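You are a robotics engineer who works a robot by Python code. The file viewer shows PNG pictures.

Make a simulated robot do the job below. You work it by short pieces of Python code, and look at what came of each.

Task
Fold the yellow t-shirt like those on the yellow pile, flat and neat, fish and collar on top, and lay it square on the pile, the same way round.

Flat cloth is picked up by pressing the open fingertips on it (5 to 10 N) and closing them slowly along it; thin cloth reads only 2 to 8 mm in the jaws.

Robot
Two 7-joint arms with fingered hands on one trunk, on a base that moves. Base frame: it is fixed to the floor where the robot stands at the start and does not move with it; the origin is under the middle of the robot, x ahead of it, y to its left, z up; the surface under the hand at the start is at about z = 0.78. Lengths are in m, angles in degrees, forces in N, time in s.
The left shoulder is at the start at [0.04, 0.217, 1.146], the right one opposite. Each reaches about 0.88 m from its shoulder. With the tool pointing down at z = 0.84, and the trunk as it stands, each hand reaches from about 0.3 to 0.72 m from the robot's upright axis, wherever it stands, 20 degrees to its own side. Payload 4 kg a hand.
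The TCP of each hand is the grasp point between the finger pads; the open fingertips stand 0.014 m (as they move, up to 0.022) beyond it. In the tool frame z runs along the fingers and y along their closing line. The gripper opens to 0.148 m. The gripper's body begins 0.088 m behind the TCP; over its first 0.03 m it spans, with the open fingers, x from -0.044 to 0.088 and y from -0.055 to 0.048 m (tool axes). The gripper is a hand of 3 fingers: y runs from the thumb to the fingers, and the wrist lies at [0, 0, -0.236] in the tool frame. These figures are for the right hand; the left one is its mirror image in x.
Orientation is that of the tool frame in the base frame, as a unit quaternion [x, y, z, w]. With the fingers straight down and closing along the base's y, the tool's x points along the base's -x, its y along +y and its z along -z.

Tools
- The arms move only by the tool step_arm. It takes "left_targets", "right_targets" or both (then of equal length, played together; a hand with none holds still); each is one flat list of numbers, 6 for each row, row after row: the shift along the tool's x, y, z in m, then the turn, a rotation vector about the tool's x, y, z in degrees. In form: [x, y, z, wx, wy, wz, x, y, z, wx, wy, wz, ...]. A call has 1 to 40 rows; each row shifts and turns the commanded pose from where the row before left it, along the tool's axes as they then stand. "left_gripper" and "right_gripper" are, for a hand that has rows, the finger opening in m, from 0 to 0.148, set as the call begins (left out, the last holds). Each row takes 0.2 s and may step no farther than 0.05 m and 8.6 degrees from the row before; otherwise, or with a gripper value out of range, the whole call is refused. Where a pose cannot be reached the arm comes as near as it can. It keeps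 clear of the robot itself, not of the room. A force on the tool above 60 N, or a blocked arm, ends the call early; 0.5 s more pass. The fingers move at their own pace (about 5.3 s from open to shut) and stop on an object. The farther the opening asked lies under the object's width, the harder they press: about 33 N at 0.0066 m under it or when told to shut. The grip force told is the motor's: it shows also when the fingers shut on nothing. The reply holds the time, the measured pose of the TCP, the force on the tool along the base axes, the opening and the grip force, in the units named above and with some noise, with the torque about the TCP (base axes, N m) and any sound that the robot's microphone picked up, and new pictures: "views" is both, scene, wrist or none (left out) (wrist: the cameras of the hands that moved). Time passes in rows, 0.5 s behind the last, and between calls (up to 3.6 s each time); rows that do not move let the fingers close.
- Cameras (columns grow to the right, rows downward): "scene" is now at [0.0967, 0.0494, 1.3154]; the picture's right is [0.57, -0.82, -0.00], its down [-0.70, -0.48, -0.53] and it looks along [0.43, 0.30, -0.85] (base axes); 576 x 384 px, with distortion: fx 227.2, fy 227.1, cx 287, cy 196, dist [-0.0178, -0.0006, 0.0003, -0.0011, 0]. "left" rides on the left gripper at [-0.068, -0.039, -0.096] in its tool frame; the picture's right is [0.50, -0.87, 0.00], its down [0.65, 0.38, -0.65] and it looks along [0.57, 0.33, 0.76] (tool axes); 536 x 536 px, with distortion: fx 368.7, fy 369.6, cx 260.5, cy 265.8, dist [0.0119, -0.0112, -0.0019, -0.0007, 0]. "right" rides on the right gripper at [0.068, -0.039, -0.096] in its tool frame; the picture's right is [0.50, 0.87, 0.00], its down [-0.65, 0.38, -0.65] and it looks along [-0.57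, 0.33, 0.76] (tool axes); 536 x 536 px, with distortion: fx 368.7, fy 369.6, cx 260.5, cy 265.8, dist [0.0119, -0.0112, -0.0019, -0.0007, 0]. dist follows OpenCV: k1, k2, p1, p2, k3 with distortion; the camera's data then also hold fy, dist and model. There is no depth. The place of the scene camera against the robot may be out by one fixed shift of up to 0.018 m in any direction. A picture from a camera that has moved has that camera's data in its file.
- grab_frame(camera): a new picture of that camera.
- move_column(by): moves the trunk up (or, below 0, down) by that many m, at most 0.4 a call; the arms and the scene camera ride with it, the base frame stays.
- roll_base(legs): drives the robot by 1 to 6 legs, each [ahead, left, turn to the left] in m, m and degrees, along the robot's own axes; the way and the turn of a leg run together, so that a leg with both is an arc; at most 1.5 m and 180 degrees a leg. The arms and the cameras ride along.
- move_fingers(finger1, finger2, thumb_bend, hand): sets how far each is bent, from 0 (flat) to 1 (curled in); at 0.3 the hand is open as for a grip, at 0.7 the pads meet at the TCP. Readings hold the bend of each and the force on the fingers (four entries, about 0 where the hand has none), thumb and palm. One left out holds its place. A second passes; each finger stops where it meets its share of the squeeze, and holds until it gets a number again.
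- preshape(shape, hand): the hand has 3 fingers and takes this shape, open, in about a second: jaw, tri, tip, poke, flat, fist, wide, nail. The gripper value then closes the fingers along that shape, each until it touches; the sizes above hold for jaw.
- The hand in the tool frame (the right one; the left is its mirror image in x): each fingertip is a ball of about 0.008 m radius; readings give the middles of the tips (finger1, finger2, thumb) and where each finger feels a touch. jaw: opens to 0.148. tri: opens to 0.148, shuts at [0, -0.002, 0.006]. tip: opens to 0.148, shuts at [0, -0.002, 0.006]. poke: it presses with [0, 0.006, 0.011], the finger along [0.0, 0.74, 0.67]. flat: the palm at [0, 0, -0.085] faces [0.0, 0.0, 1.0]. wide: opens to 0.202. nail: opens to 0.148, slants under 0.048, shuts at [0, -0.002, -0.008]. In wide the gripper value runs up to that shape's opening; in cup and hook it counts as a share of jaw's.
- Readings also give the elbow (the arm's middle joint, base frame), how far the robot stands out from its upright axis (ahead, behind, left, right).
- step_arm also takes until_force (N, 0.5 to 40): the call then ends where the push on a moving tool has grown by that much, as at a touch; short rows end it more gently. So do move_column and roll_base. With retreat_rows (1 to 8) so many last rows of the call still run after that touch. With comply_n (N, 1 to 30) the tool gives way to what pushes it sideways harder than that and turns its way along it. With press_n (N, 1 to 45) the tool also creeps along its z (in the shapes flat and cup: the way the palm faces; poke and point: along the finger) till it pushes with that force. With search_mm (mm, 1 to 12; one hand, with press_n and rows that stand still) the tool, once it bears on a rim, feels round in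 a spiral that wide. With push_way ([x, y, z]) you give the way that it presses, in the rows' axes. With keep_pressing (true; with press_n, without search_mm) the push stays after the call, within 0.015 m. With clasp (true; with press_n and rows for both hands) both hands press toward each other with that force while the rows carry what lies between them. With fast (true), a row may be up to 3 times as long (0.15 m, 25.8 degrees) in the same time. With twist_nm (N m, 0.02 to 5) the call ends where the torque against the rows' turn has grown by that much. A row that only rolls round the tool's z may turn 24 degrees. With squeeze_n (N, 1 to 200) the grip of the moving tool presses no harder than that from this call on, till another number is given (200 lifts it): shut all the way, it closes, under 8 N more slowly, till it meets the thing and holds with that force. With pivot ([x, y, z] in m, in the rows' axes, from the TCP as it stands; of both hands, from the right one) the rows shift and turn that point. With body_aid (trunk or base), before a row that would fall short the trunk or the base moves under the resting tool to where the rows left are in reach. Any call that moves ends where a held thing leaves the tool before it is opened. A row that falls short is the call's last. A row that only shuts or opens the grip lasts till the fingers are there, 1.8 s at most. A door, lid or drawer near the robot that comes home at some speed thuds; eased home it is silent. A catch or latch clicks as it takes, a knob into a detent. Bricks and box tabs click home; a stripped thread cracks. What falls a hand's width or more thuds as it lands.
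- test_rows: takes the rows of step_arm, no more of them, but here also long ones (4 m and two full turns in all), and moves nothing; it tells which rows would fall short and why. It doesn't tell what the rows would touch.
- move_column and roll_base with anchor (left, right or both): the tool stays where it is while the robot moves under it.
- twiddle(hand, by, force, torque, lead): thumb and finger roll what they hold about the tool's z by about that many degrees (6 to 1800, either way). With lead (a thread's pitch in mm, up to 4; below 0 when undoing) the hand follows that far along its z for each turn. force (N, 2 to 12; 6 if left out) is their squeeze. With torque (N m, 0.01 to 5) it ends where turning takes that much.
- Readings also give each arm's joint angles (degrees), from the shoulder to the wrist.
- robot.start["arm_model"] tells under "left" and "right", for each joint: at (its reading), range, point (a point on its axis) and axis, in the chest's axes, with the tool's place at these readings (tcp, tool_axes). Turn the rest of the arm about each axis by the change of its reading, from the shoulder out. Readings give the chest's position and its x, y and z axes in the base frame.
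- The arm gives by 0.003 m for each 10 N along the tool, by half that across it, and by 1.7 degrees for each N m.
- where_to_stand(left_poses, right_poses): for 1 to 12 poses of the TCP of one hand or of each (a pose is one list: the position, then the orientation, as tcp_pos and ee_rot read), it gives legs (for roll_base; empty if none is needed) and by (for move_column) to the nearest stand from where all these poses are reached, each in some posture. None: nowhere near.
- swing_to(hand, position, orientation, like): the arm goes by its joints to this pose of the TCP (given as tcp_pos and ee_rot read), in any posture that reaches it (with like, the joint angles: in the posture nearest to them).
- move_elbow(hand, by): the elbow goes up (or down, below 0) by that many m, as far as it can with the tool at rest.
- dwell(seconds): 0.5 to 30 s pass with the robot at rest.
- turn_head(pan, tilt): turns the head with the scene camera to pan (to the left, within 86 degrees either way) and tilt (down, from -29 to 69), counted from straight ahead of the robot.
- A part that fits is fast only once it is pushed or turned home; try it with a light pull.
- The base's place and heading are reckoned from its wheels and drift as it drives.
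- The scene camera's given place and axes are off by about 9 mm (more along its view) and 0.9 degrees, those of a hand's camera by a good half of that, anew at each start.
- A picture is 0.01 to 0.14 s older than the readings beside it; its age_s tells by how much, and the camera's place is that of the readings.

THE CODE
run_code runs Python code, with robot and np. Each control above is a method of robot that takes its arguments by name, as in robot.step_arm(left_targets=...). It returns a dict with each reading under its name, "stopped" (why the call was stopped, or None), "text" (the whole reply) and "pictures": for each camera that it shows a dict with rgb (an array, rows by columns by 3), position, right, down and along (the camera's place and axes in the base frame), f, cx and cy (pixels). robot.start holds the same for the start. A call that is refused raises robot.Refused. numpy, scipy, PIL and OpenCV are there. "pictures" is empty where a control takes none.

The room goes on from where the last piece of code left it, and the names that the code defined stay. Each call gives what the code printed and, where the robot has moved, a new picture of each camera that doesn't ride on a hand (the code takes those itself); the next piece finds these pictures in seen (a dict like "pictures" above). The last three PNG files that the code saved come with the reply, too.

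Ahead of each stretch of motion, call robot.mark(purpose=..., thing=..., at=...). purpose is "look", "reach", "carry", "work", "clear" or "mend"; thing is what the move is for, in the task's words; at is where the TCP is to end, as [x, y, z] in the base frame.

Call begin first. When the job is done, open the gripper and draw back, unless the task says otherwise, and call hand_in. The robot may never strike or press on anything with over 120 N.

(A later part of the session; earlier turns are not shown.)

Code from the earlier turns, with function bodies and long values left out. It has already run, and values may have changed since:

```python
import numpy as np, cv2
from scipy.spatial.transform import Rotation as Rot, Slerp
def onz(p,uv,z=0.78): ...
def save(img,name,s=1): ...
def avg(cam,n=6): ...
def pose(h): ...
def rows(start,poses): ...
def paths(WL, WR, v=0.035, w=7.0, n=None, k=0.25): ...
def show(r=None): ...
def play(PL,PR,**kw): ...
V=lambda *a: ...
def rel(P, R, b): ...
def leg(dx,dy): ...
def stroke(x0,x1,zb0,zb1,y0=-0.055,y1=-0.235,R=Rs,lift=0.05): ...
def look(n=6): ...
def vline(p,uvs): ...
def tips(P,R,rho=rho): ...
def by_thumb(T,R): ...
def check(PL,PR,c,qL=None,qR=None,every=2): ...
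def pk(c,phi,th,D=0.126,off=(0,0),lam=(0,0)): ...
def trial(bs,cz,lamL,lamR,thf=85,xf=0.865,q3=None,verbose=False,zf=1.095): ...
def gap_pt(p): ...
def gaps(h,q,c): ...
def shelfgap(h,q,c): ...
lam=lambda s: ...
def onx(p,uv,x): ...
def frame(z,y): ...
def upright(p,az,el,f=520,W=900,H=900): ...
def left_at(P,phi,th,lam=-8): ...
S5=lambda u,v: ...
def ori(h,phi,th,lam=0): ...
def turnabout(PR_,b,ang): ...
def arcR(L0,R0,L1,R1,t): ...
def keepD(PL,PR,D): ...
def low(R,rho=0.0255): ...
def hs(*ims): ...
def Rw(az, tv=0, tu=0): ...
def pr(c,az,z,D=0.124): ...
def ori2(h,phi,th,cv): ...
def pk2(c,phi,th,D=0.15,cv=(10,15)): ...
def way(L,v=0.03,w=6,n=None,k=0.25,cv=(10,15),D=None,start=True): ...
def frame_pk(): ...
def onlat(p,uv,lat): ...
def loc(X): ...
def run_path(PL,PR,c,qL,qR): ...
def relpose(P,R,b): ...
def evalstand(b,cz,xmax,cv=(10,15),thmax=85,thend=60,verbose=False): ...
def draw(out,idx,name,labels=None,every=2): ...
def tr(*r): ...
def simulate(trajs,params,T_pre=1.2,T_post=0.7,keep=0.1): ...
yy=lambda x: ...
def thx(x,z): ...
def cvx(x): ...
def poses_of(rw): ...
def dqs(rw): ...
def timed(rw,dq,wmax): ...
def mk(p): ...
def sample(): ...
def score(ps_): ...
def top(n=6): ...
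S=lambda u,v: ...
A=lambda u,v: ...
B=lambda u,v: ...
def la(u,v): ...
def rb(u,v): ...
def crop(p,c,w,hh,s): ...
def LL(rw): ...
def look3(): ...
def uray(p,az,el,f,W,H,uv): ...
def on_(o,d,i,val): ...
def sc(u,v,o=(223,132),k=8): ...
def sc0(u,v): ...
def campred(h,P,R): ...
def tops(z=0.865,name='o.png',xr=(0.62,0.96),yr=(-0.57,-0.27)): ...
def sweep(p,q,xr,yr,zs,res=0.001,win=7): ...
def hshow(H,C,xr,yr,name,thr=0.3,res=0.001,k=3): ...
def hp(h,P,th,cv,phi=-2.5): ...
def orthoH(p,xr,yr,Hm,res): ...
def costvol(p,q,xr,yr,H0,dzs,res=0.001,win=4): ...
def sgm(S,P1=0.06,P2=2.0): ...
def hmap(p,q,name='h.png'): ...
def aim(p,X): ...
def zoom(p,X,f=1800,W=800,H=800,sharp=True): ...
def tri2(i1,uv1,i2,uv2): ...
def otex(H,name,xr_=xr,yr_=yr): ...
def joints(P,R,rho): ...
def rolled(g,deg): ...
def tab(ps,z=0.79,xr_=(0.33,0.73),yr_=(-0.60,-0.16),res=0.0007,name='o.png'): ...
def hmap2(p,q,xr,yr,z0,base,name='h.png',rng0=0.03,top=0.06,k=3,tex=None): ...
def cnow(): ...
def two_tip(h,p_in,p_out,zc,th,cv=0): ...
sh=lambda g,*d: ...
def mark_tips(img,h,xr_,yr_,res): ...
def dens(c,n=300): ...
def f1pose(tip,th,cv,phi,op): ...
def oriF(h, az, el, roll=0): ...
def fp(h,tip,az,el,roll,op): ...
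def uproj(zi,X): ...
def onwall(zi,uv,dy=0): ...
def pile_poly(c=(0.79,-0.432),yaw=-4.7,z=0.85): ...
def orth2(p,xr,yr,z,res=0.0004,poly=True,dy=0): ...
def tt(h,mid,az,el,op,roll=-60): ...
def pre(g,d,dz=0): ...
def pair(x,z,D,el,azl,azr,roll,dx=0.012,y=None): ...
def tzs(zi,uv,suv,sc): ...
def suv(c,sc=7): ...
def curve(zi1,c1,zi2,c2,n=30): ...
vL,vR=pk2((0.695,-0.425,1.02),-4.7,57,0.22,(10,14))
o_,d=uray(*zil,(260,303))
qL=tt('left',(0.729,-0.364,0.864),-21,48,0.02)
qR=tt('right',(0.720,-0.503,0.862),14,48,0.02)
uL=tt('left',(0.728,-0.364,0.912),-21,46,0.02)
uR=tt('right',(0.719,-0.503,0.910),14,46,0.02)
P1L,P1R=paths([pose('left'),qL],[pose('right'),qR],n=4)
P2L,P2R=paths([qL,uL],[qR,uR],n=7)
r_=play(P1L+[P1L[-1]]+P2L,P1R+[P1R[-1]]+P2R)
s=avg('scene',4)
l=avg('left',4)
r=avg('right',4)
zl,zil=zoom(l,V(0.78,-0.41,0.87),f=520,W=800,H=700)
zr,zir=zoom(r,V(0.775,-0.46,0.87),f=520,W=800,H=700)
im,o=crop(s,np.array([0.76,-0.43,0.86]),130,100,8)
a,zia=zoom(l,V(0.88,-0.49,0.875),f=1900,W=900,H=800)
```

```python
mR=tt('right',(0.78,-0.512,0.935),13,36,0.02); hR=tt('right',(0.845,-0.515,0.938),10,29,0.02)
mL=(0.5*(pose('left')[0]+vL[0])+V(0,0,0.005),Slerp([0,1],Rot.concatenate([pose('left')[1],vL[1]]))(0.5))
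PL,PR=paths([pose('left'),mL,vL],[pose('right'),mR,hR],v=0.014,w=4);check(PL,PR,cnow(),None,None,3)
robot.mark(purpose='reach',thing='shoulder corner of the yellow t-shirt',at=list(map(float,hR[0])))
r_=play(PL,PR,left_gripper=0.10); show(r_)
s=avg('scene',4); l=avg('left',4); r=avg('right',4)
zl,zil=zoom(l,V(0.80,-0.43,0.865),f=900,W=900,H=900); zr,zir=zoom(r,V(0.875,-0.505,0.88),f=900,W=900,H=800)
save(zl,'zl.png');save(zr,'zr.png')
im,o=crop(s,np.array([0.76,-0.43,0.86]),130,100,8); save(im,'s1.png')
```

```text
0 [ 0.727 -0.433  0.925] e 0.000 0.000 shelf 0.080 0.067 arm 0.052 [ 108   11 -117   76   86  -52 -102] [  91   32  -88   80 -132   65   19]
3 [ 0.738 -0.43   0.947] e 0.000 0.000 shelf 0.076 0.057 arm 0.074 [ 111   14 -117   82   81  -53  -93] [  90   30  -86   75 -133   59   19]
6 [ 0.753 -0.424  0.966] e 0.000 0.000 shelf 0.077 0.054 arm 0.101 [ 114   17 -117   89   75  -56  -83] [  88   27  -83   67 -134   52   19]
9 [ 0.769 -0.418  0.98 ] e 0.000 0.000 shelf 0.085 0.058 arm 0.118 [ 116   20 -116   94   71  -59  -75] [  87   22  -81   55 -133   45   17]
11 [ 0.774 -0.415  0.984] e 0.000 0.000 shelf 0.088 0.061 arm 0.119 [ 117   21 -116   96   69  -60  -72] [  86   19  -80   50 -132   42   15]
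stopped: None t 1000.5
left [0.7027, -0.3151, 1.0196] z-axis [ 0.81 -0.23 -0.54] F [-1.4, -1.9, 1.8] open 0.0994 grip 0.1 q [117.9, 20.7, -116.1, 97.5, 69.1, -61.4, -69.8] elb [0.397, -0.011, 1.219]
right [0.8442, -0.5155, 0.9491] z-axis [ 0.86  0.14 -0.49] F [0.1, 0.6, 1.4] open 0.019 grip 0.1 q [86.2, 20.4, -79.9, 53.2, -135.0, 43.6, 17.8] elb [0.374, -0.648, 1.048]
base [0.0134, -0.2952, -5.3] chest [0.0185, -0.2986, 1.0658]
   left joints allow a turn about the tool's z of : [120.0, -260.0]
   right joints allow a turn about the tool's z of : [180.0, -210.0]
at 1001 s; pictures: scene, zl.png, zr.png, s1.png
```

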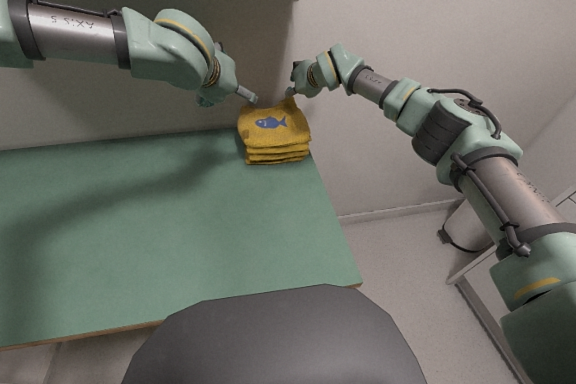

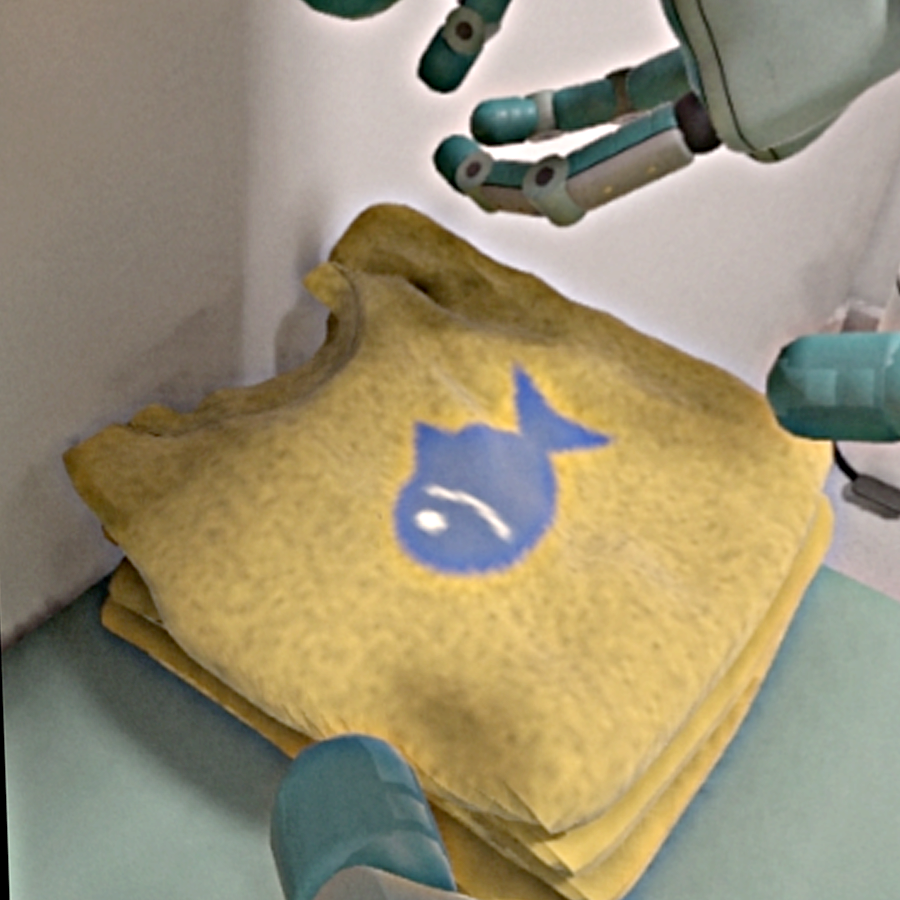

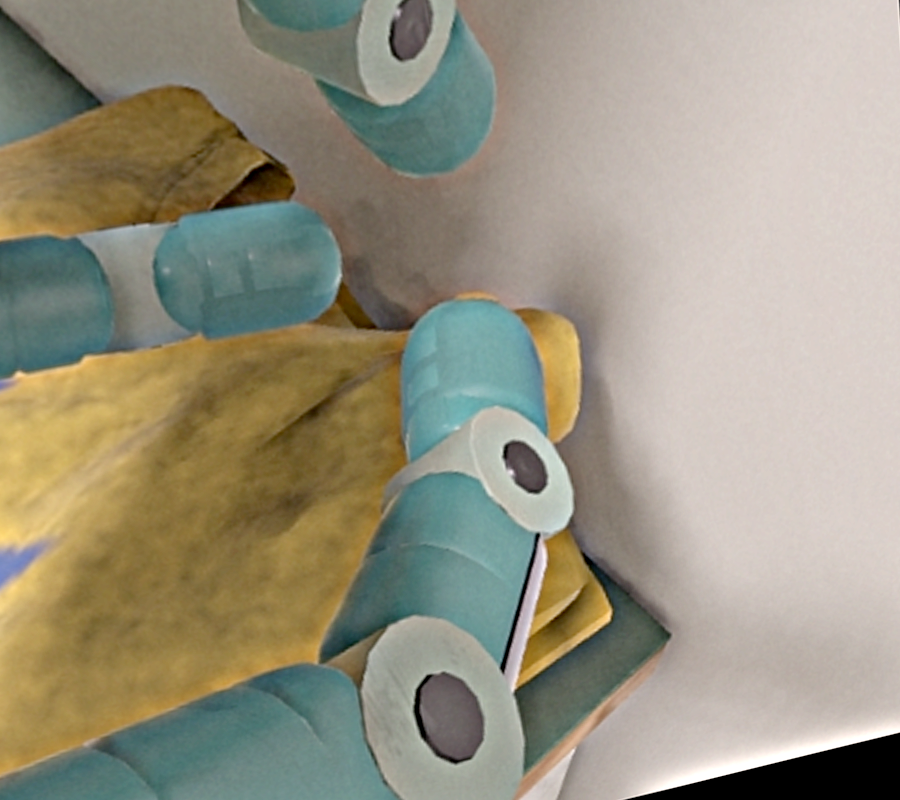

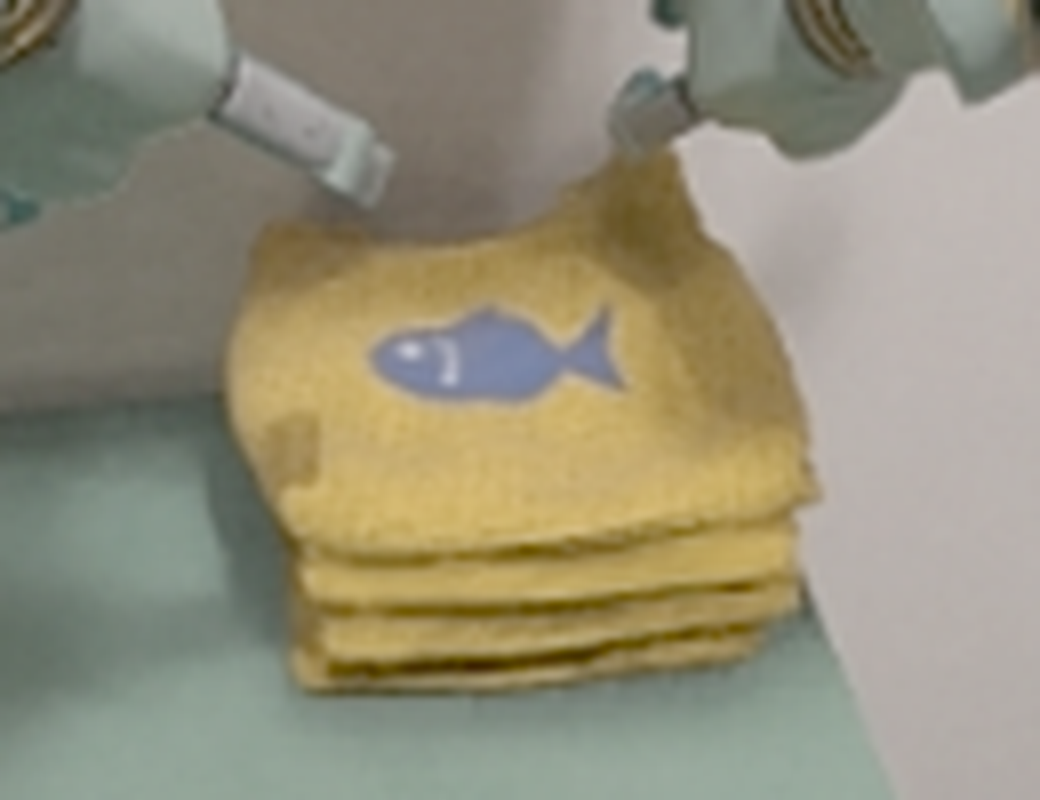

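```python
print('top',tri2(zil,(385,205),zir,(560,335)),tzs(zil,(385,205),(655,150),8))
print('R neck',tri2(zil,(305,278),zir,(478,296)))
print('L neck',tri2(zil,(150,406),zir,(294,185)),'L corner',tri2(zil,(65,458),zir,(180,87)))
print('eye',tzs(zil,(431,521),(411,350),8))
# ridge of the corner: silhouette rays from the left camera cut with y planes
for uv in((335,250),(360,215),(385,205),(410,208),(450,235),(500,262),(560,295),(620,320)):
    o_,d=uray(*zil,uv);print(uv,[(o_+d*(y-o_[1])/d[1]).round(3).tolist() for y in(-0.505,-0.52)])
print(tips(*pose('right'),0.018).round(3))
a,zia=zoom(l,V(0.87,-0.49,0.885),f=2600,W=900,H=700); save(a,'a.png')
```

```text
top (array([ 0.8949, -0.5174,  0.8967]), 0.0023) (array([ 0.892, -0.513,  0.897]), [array([ 0.2, -0.9]), array([-2.7,  0.2])])
R neck (array([ 0.9114, -0.4791,  0.8714]), 0.0052)
L neck (array([ 0.9191, -0.39  ,  0.8535]), 0.0071) L corner (array([ 0.9101, -0.3434,  0.8685]), 0.002)
eye (array([ 0.778, -0.387,  0.879]), [array([-0.1,  0.1]), array([0.5, 0.1])])
(335, 250) [[0.918, -0.505, 0.873], [0.931, -0.52, 0.861]]
(360, 215) [[0.9, -0.505, 0.897], [0.913, -0.52, 0.886]]
(385, 205) [[0.886, -0.505, 0.906], [0.898, -0.52, 0.896]]
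(410, 208) [[0.872, -0.505, 0.909], [0.884, -0.52, 0.899]]
(450, 235) [[0.852, -0.505, 0.903], [0.862, -0.52, 0.892]]
(500, 262) [[0.827, -0.505, 0.898], [0.836, -0.52, 0.888]]
(560, 295) [[0.798, -0.505, 0.893], [0.805, -0.52, 0.882]]
(620, 320) [[0.771, -0.505, 0.892], [0.777, -0.52, 0.881]]
[[ 0.848 -0.531  0.938]
 [ 0.842 -0.5    0.938]
 [ 0.858 -0.513  0.962]]
at 1001 s; pictures: a.png
```

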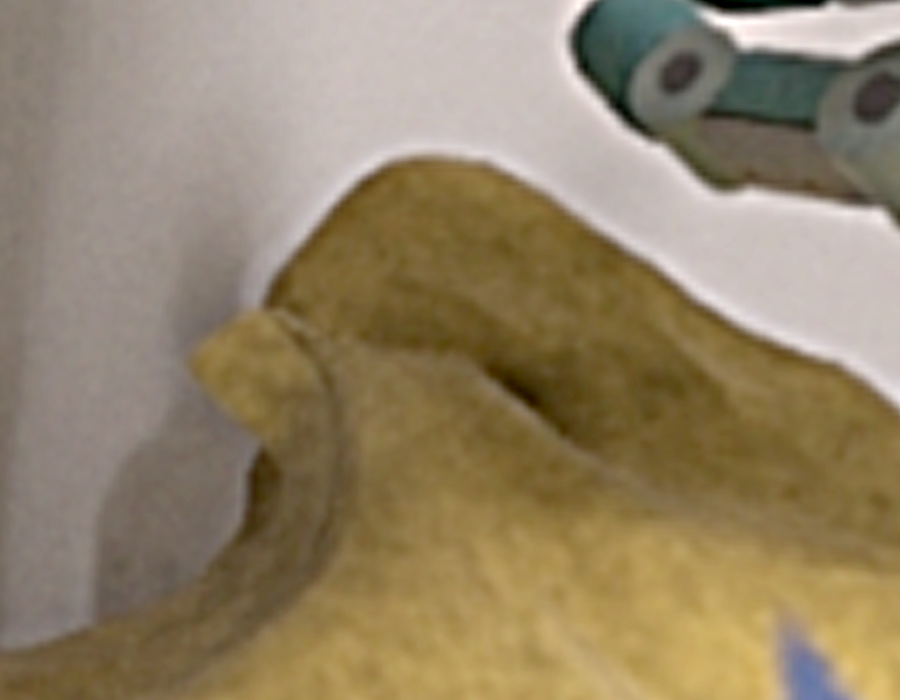

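```python
P,R=pose('right')
u=R.apply([-0.866,0.5,0]);zz=R.apply([0,0,1]);n=np.cross(u,zz)
J=[]
for uv in((453,157),(474,168),(546,177),(700,125)):
    o_,d=uray(*zil,uv)
    sg=np.sign(n@(o_-P)); off=0.008*sg if uv in((474,168),(546,177)) else 0
    t=(n@(P-o_)+off)/(n@d);X=o_+t*d;J.append((u@(X-P),zz@(X-P)));print(uv,X.round(3),'radius %.3f z %.3f'%J[-1])
def links(g):
    out=[]
    for uu in([0.866,0.5,0],[-0.866,0.5,0]):
        out.append([g[0]+g[1].apply(np.array(uu)*a+V(0,0,b)) for a,b in J])
    return np.array(out).round(3)
for el in(27,31):
  g=tt('right',(0.882,-0.52,0.878),6,el,0.02);print(el,links(g))
  Q=paths([pose('left'),pose('left')],[pose('right'),g],n=4);check(*Q,cnow(),None,None,5)
```

```text
(453, 157) [ 0.85  -0.504  0.938] radius 0.012 z 0.012
(474, 168) [ 0.829 -0.488  0.946] radius 0.029 z -0.007
(546, 177) [ 0.796 -0.481  0.955] radius 0.044 z -0.040
(700, 125) [ 0.753 -0.499  0.977] radius 0.036 z -0.090
27 [[[ 0.889 -0.53   0.878]
  [ 0.87  -0.547  0.879]
  [ 0.839 -0.563  0.887]
  [ 0.796 -0.56   0.914]]

 [[ 0.887 -0.509  0.878]
  [ 0.865 -0.496  0.879]
  [ 0.831 -0.487  0.887]
  [ 0.789 -0.498  0.914]]]
0 [ 0.777 -0.416  0.979] e 0.000 0.000 shelf 0.090 0.073 arm 0.115 [ 117   21 -116   96   69  -61  -71] [  85   17  -79   47 -133   41   16]
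3 [ 0.792 -0.418  0.954] e 0.000 0.000 shelf 0.090 0.127 arm 0.114 [ 117   21 -116   96   69  -61  -71] [  81    6  -74   22 -122   28    2]
31 [[[ 0.889 -0.53   0.878]
  [ 0.87  -0.547  0.88 ]
  [ 0.84  -0.563  0.89 ]
  [ 0.799 -0.56   0.92 ]]

 [[ 0.887 -0.509  0.878]
  [ 0.865 -0.496  0.88 ]
  [ 0.832 -0.487  0.89 ]
  [ 0.792 -0.498  0.92 ]]]
0 [ 0.777 -0.416  0.979] e 0.000 0.000 shelf 0.090 0.070 arm 0.115 [ 117   21 -116   96   69  -61  -71] [  85   17  -79   46 -132   41   14]
3 [ 0.792 -0.418  0.954] e 0.000 0.004 shelf 0.090 0.113 arm 0.110 [ 117   21 -116   96   69  -61  -71] [  83    1  -71   11 -114   32  -13]
at 1001 s; pictures: none, as the robot has not moved
```

```python
W=[tt('right',p,8,29,0.02) for p in((0.874,-0.482,0.922),(0.879,-0.489,0.899),(0.879,-0.511,0.884),(0.879,-0.526,0.877))]
_,PR=paths(None,[pose('right')]+W,v=0.008,w=3)
check([pose('left')]*len(PR),PR,cnow(),None,None,4)
robot.mark(purpose='work',thing='shoulder corner of the yellow t-shirt',at=list(map(float,W[-1][0])))
r_=play(None,PR); show(r_)
s=avg('scene',4); l=avg('left',4); r=avg('right',4)
zl,zil=zoom(l,V(0.83,-0.46,0.87),f=1300,W=900,H=800); zr,zir=zoom(r,V(0.875,-0.515,0.87),f=600,W=800,H=700)
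save(zl,'zl.png');save(zr,'zr.png')
im,o=crop(s,np.array([0.76,-0.43,0.86]),130,100,8); save(im,'s1.png')
```

```text
0 [ 0.775 -0.414  0.984] e 0.000 0.000 shelf 0.090 0.060 arm 0.114 [ 117   21 -116   96   69  -61  -71] [  86   18  -80   49 -133   43   16]
4 [ 0.783 -0.402  0.981] e 0.000 0.000 shelf 0.090 0.065 arm 0.087 [ 117   21 -116   96   69  -61  -71] [  86   11  -79   39 -131   40   13]
8 [ 0.789 -0.399  0.972] e 0.000 0.000 shelf 0.090 0.085 arm 0.079 [ 117   21 -116   96   69  -61  -71] [  85    6  -77   27 -126   36    6]
12 [ 0.79  -0.409  0.96 ] e 0.000 0.000 shelf 0.090 0.109 arm 0.100 [ 117   21 -116   96   69  -61  -71] [  83    5  -74   22 -120   32   -3]
16 [ 0.79  -0.419  0.954] e 0.000 0.000 shelf 0.090 0.120 arm 0.123 [ 117   21 -116   96   69  -61  -71] [  82    5  -70   17 -115   31  -12]
17 [ 0.79  -0.421  0.954] e 0.000 0.000 shelf 0.090 0.121 arm 0.125 [ 117   21 -116   96   69  -61  -71] [  82    5  -70   17 -114   31  -13]
stopped: None t 1004.8
left [0.7032, -0.3147, 1.0201] z-axis [ 0.81 -0.23 -0.54] F [-1.3, -2.2, 1.5] open 0.0994 grip 0.1 q [117.9, 20.7, -116.1, 97.4, 69.2, -61.3, -69.9] elb [0.397, -0.011, 1.219]
right [0.881, -0.5257, 0.8875] z-axis [ 0.87  0.13 -0.49] F [-0.1, 0.7, 1.5] open 0.019 grip 0.0 q [81.7, 7.5, -72.4, 22.4, -117.2, 31.5, -7.3] elb [0.393, -0.569, 1.023]
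base [0.0134, -0.2952, -5.3] chest [0.0185, -0.2982, 1.0658]
   right joints allow a turn about the tool's z of : [190.0, -170.0]
at 1005 s; pictures: scene, zl.png, zr.png, s1.png
```

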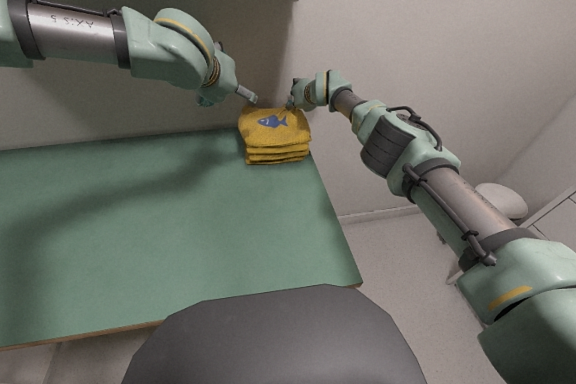

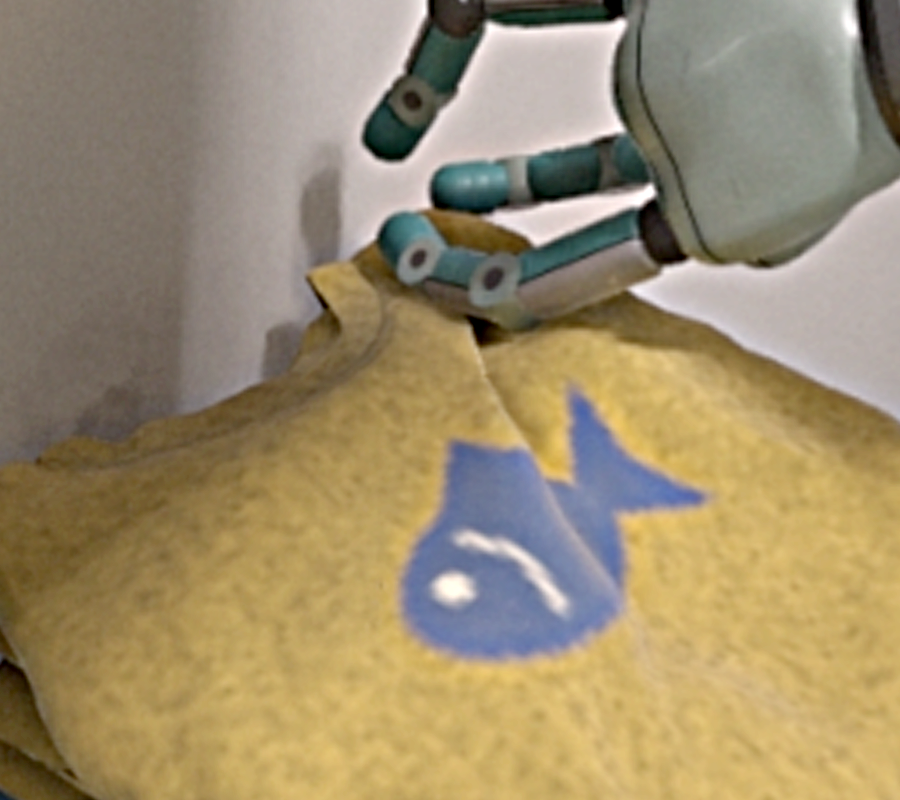

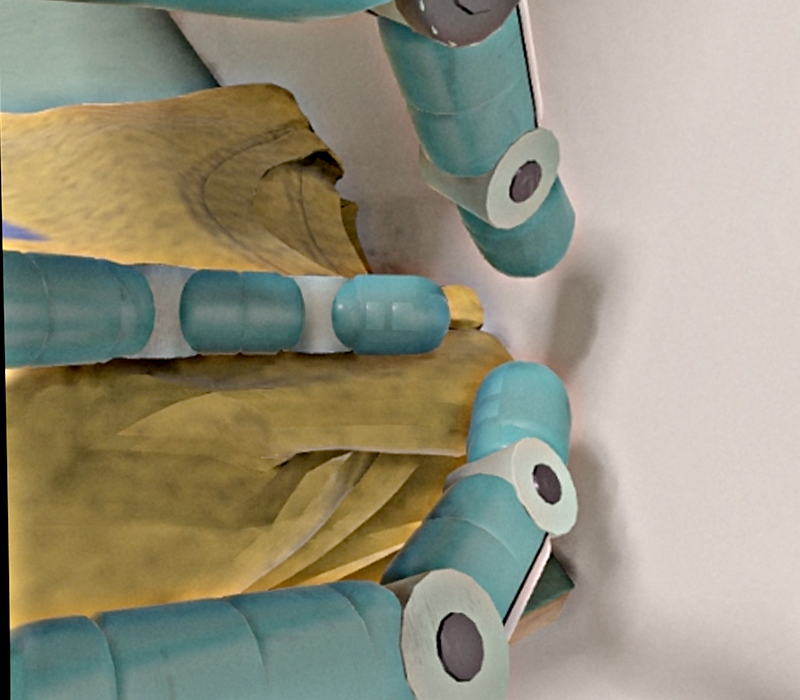

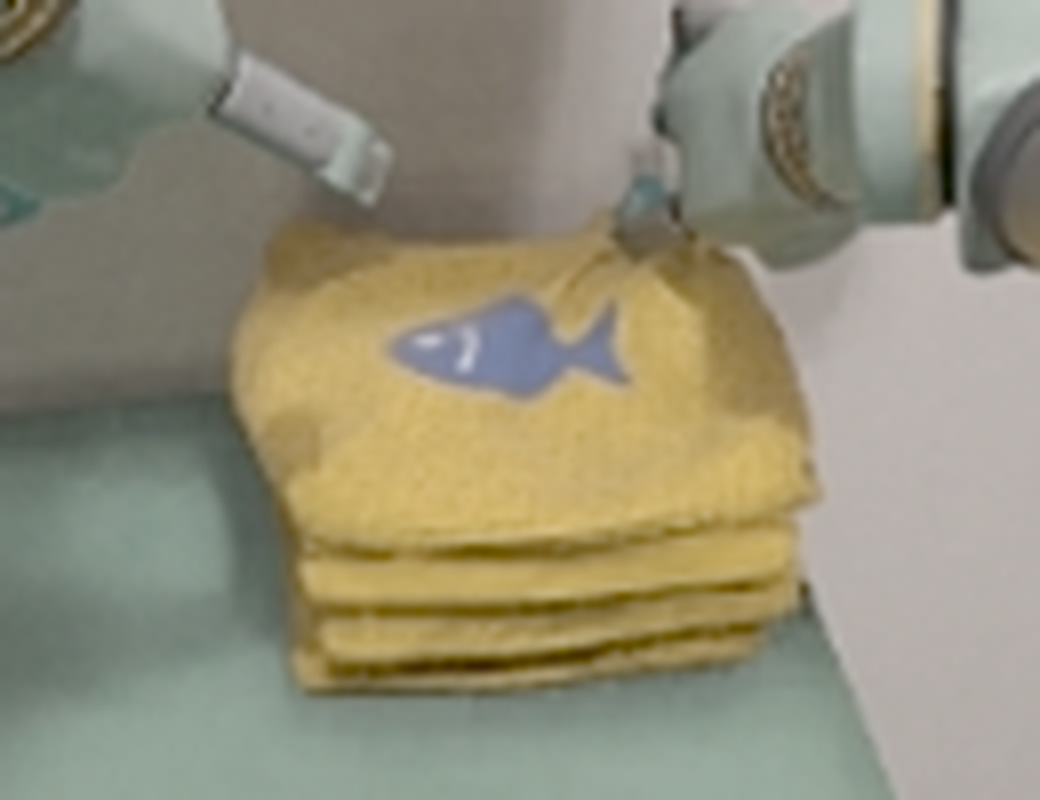

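```python
W=[tt('right',p,a_,29,0.02) for p,a_ in(((0.879,-0.521,0.878),8),((0.876,-0.521,0.905),8),((0.845,-0.522,0.940),10),((0.80,-0.528,0.965),12))]
_,PR=paths(None,[pose('right')]+W,v=0.012,w=3)
check([pose('left')]*len(PR),PR,cnow(),None,None,4)
robot.mark(purpose='clear',thing='yellow t-shirt',at=list(map(float,W[-1][0])))
r_=play(None,PR); show(r_)
s=avg('scene',4); l=avg('left',4); r=avg('right',4)
zl,zil=zoom(l,V(0.80,-0.43,0.865),f=900,W=900,H=900); zr,zir=zoom(r,V(0.84,-0.47,0.87),f=700,W=900,H=800)
save(zl,'zl.png');save(zr,'zr.png')
im,o=crop(s,np.array([0.76,-0.43,0.86]),130,100,8); save(im,'s1.png')
```

```text
0 [ 0.791 -0.418  0.954] e 0.000 0.000 shelf 0.090 0.120 arm 0.122 [ 117   20 -116   96   69  -60  -71] [  82    4  -70   15 -113   31  -14]
4 [ 0.787 -0.418  0.972] e 0.000 0.000 shelf 0.090 0.084 arm 0.119 [ 117   20 -116   96   69  -60  -71] [  84   11  -76   31 -123   36    1]
8 [ 0.77  -0.419  0.988] e 0.000 0.000 shelf 0.090 0.055 arm 0.129 [ 117   20 -116   96   69  -60  -71] [  86   21  -80   53 -133   44   15]
12 [ 0.753 -0.421  0.997] e 0.000 0.000 shelf 0.090 0.049 arm 0.139 [ 117   20 -116   96   69  -60  -71] [  88   28  -80   67 -136   48   20]
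13 [ 0.751 -0.421  0.998] e 0.000 0.000 shelf 0.090 0.050 arm 0.140 [ 117   20 -116   96   69  -60  -71] [  88   29  -80   68 -137   49   21]
stopped: None t 1008.3
left [0.7032, -0.3152, 1.02] z-axis [ 0.81 -0.23 -0.54] F [-1.4, -2.1, 1.4] open 0.0994 grip 0.0 q [117.9, 20.7, -116.1, 97.3, 69.2, -61.3, -70.0] elb [0.397, -0.011, 1.219]
right [0.7955, -0.5278, 0.9757] z-axis [ 0.86  0.18 -0.48] F [0.7, 0.4, 1.0] open 0.0194 grip 0.1 q [87.6, 30.5, -79.9, 72.0, -139.6, 50.2, 23.1] elb [0.347, -0.706, 1.058]
base [0.0134, -0.2952, -5.3] chest [0.0182, -0.2988, 1.0658]
   right joints allow a turn about the tool's z of : [180.0, -270.0]
at 1008 s; pictures: scene, zl.png, zr.png, s1.png
```

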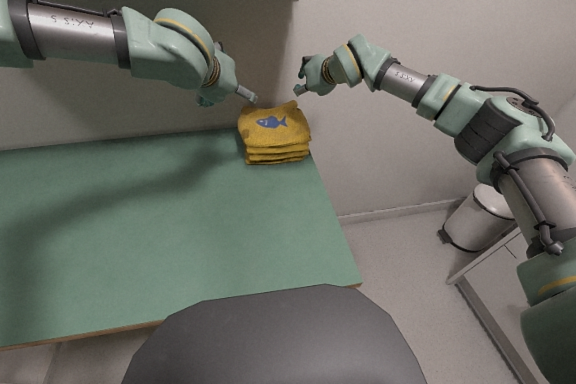

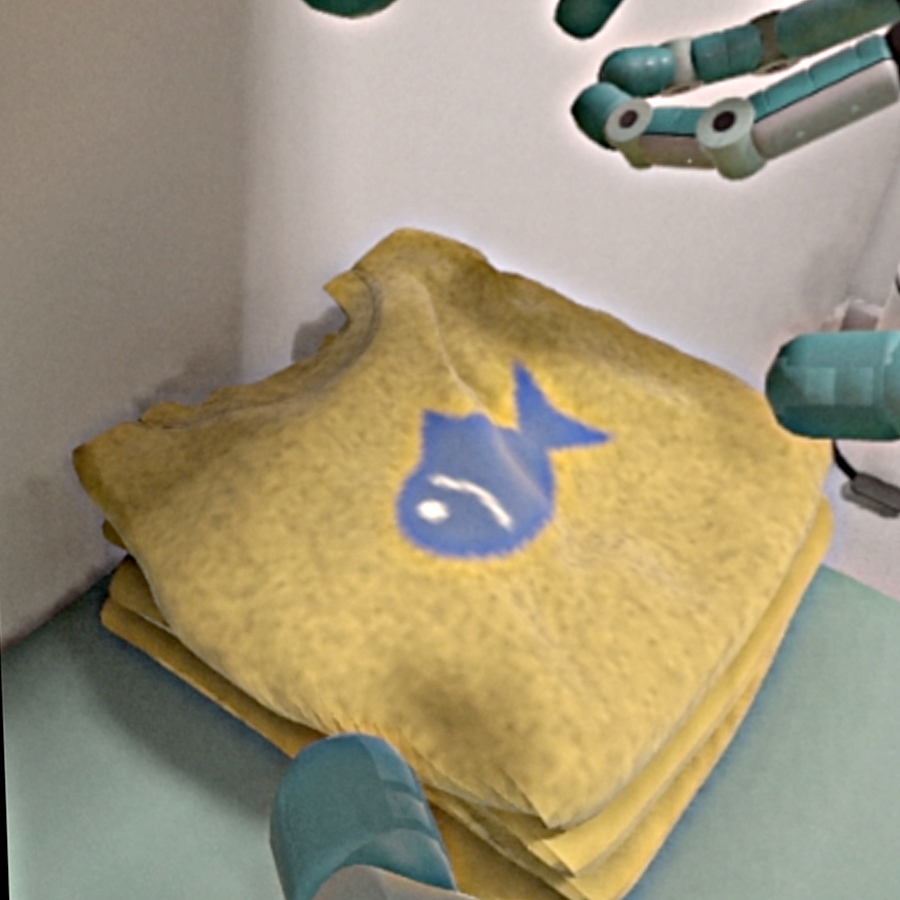

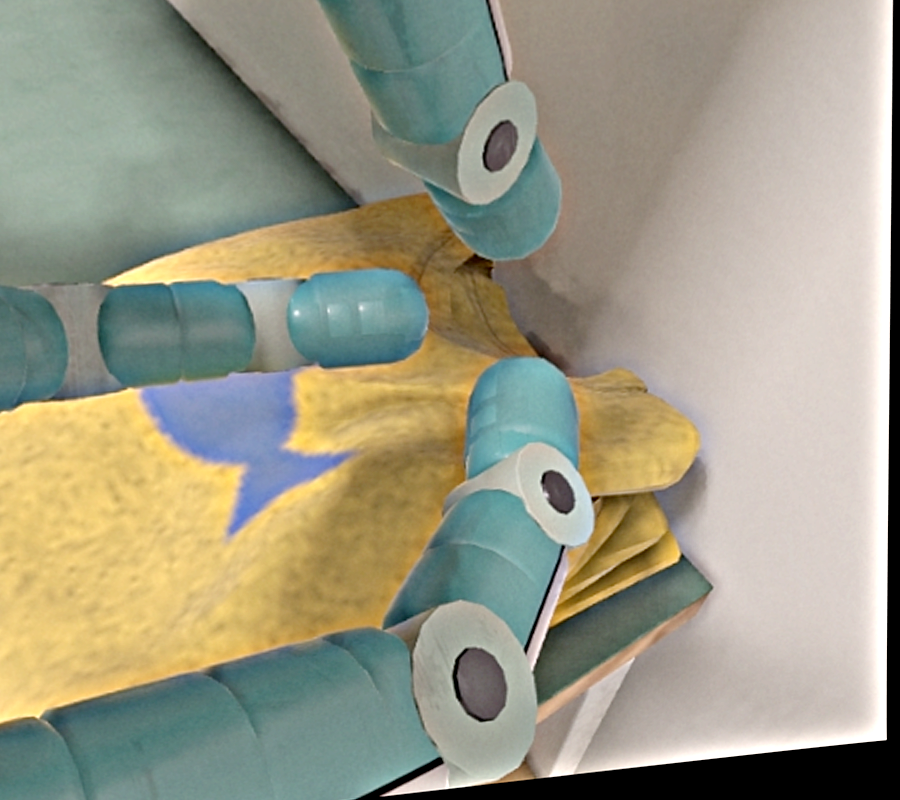

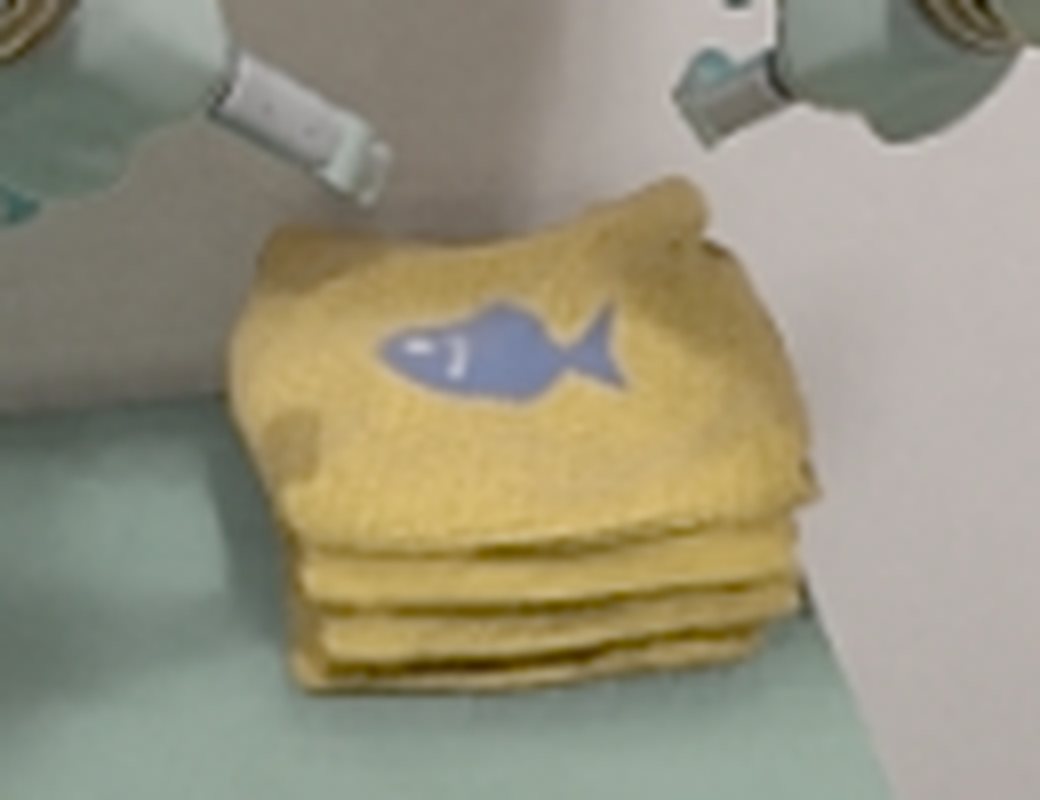

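```python
print('R corner',tri2(zil,(403,230),zir,(697,435)),tzs(zil,(403,230),(680,178),8))
print('R neck',tri2(zil,(325,287),zir,(622,370)))
print('L corner',tri2(zil,(74,455),zir,(425,195)))
print('eye',tzs(zil,(432,510),(420,346),8))
print('tail top',tri2(zil,(516,358),zir,(354,454)),'tail low',tri2(zil,(612,437),zir,(229,537)))
print('fin',tzs(zil,(425,410),(497,302),8))
```

```text
R corner (array([ 0.8973, -0.5333,  0.8755]), 0.0024) (array([ 0.891, -0.524,  0.882]), [array([ 0.1, -0.2]), array([-0.7,  0. ])])
R neck (array([ 0.9096, -0.4889,  0.8625]), 0.0034)
L corner (array([ 0.9109, -0.3474,  0.8664]), 0.0022)
eye (array([ 0.781, -0.391,  0.879]), [array([-0.1,  0.1]), array([0.4, 0.1])])
tail top (array([ 0.7989, -0.4767,  0.878 ]), 0.003) tail low (array([ 0.7535, -0.4727,  0.8632]), 0.0008)
fin (array([ 0.81 , -0.428,  0.879]), [array([ 0.2, -0.5]), array([-1.8, -0.1])])
at 1008 s; pictures: none, as the robot has not moved
```

```python
fL=(V(0.615,-0.275,1.02),vL[1]); fR=(V(0.60,-0.54,1.02),vR[1])
mR=(V(0.70,-0.534,1.008),vR[1]); mL=(V(0.66,-0.295,1.02),vL[1])
PL,PR=paths([pose('left'),mL,fL],[pose('right'),mR,fR],v=0.018,w=4);check(PL,PR,cnow(),None,None,3)
print(robot.test_rows(left_targets=rows(pose('left'),PL),right_targets=rows(pose('right'),PR))['text'])
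```

```text
0 [ 0.745 -0.421  0.999] e 0.000 0.000 shelf 0.091 0.053 arm 0.139 [ 117   21 -116   97   69  -61  -71] [  88   30  -80   72 -139   51   23]
3 [ 0.717 -0.418  1.007] e 0.000 0.000 shelf 0.093 0.063 arm 0.145 [ 119   23 -116  102   68  -63  -67] [  89   36  -80   83 -143   58   30]
6 [ 0.68  -0.415  1.014] e 0.000 0.000 shelf 0.101 0.084 arm 0.153 [ 120   25 -117  108   68  -65  -64] [  91   41  -79   96 -145   66   37]
9 [ 0.642 -0.411  1.018] e 0.000 0.000 shelf 0.112 0.104 arm 0.164 [ 122   27 -117  114   67  -68  -60] [  93   47  -79  109 -148   72   41]
12 [ 0.612 -0.408  1.02 ] e 0.000 0.000 shelf 0.124 0.123 arm 0.174 [ 123   29 -117  119   68  -71  -57] [  94   51  -79  118 -149   76   44]
13 [ 0.607 -0.408  1.02 ] e 0.000 0.000 shelf 0.126 0.126 arm 0.176 [ 123   29 -117  119   68  -71  -56] [  94   52  -79  119 -150   77   45]
every row is in reach
left fingertips at the last pose, as now bent (base frame): [[0.616, -0.227, 0.987], [0.593, -0.324, 0.997], [0.651, -0.279, 1.064]]
right fingertips at the last pose, as now bent (base frame): [[0.603, -0.555, 1.007], [0.599, -0.523, 1.011], [0.615, -0.54, 1.032]]
at 1008 s; pictures: scene
```

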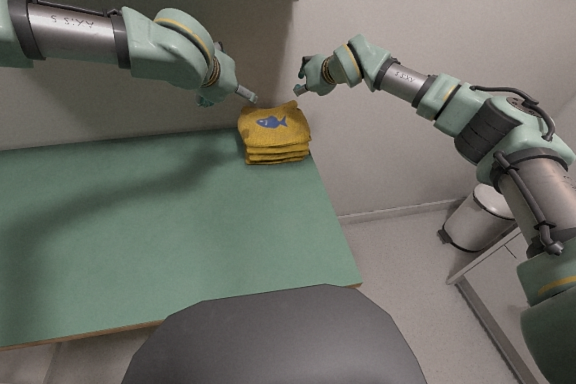

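```python
robot.mark(purpose='clear',thing='yellow t-shirt',at=list(map(float,fR[0])))
r_=play(PL,PR,left_gripper=0.12,right_gripper=0.12); show(r_)
s=avg('scene',6); l=avg('left',5); r=avg('right',5)
zl,zil=zoom(l,V(0.80,-0.43,0.855),f=1150,W=900,H=800); zr,zir=zoom(r,V(0.80,-0.44,0.855),f=1150,W=900,H=800)
save(zl,'zl.png');save(zr,'zr.png')
Hh,Cc=hmap2(l,r,(0.67,0.93),(-0.56,-0.31),0.872,0.84,name='h.png',k=4)
```

```text
stopped: None t 1012.4
left [0.6148, -0.2746, 1.0192] z-axis [ 0.81 -0.24 -0.53] F [-1.3, -2.1, 1.9] open 0.1192 grip 0.1 q [123.2, 29.5, -116.7, 120.5, 67.4, -72.2, -55.2] elb [0.37, 0.044, 1.237]
right [0.6004, -0.5406, 1.0192] z-axis [ 0.83  0.17 -0.53] F [0.0, -0.3, 1.2] open 0.1187 grip 0.0 q [95.1, 52.6, -80.6, 120.1, -149.5, 76.5, 45.7] elb [0.251, -0.81, 1.094]
base [0.0134, -0.2952, -5.3] chest [0.0172, -0.2989, 1.0661]
   left joints allow a turn about the tool's z of : [140.0, -240.0]
   right joints allow a turn about the tool's z of : [150.0, -270.0]
at 1012 s; pictures: scene, zl.png, zr.png, h.png
```

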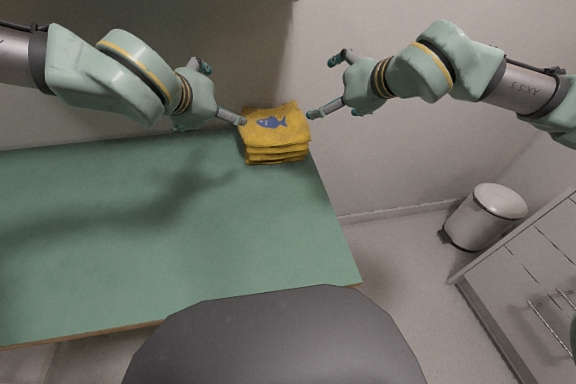

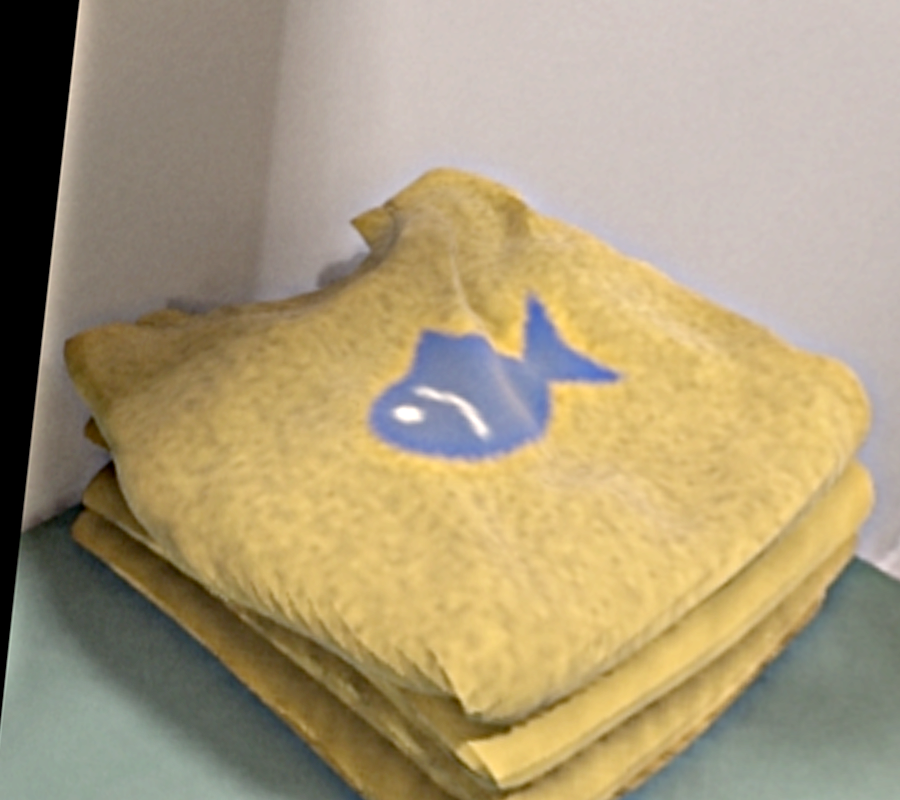

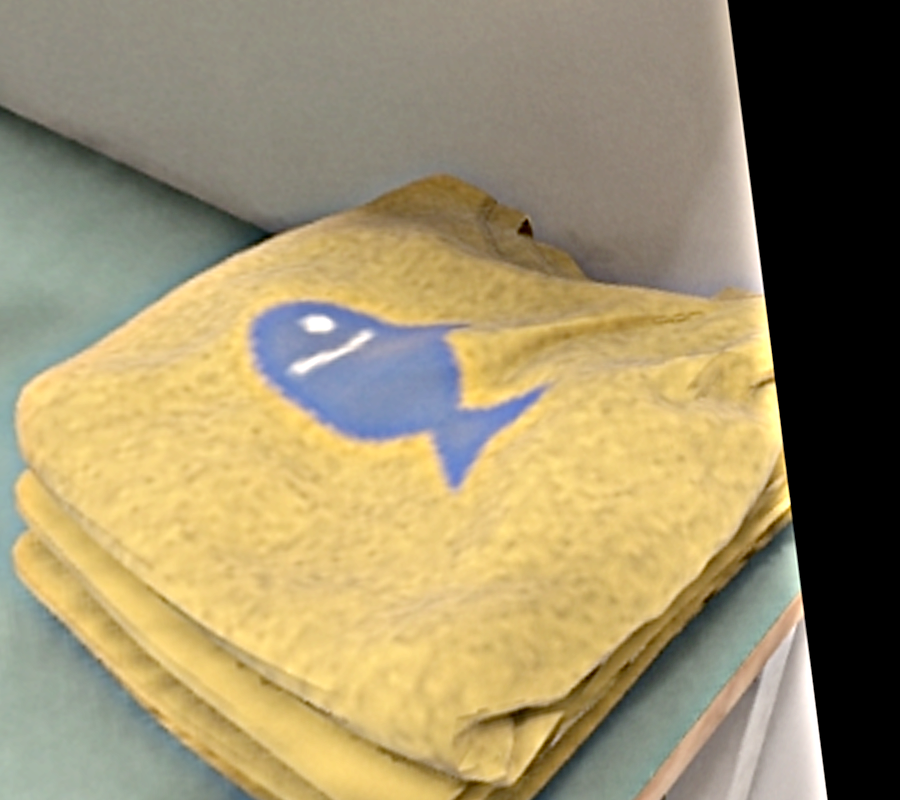

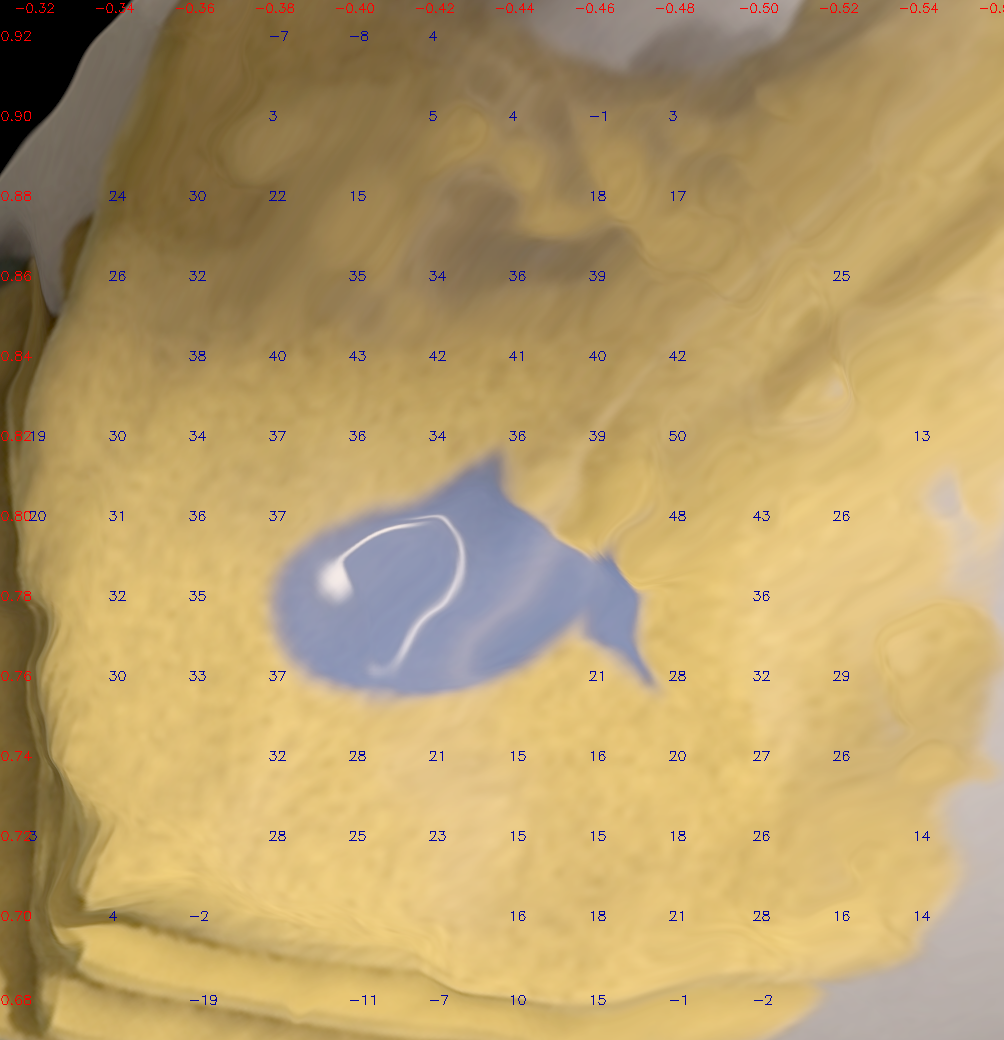

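Request:
hand_in()

```text
Handed in.
```

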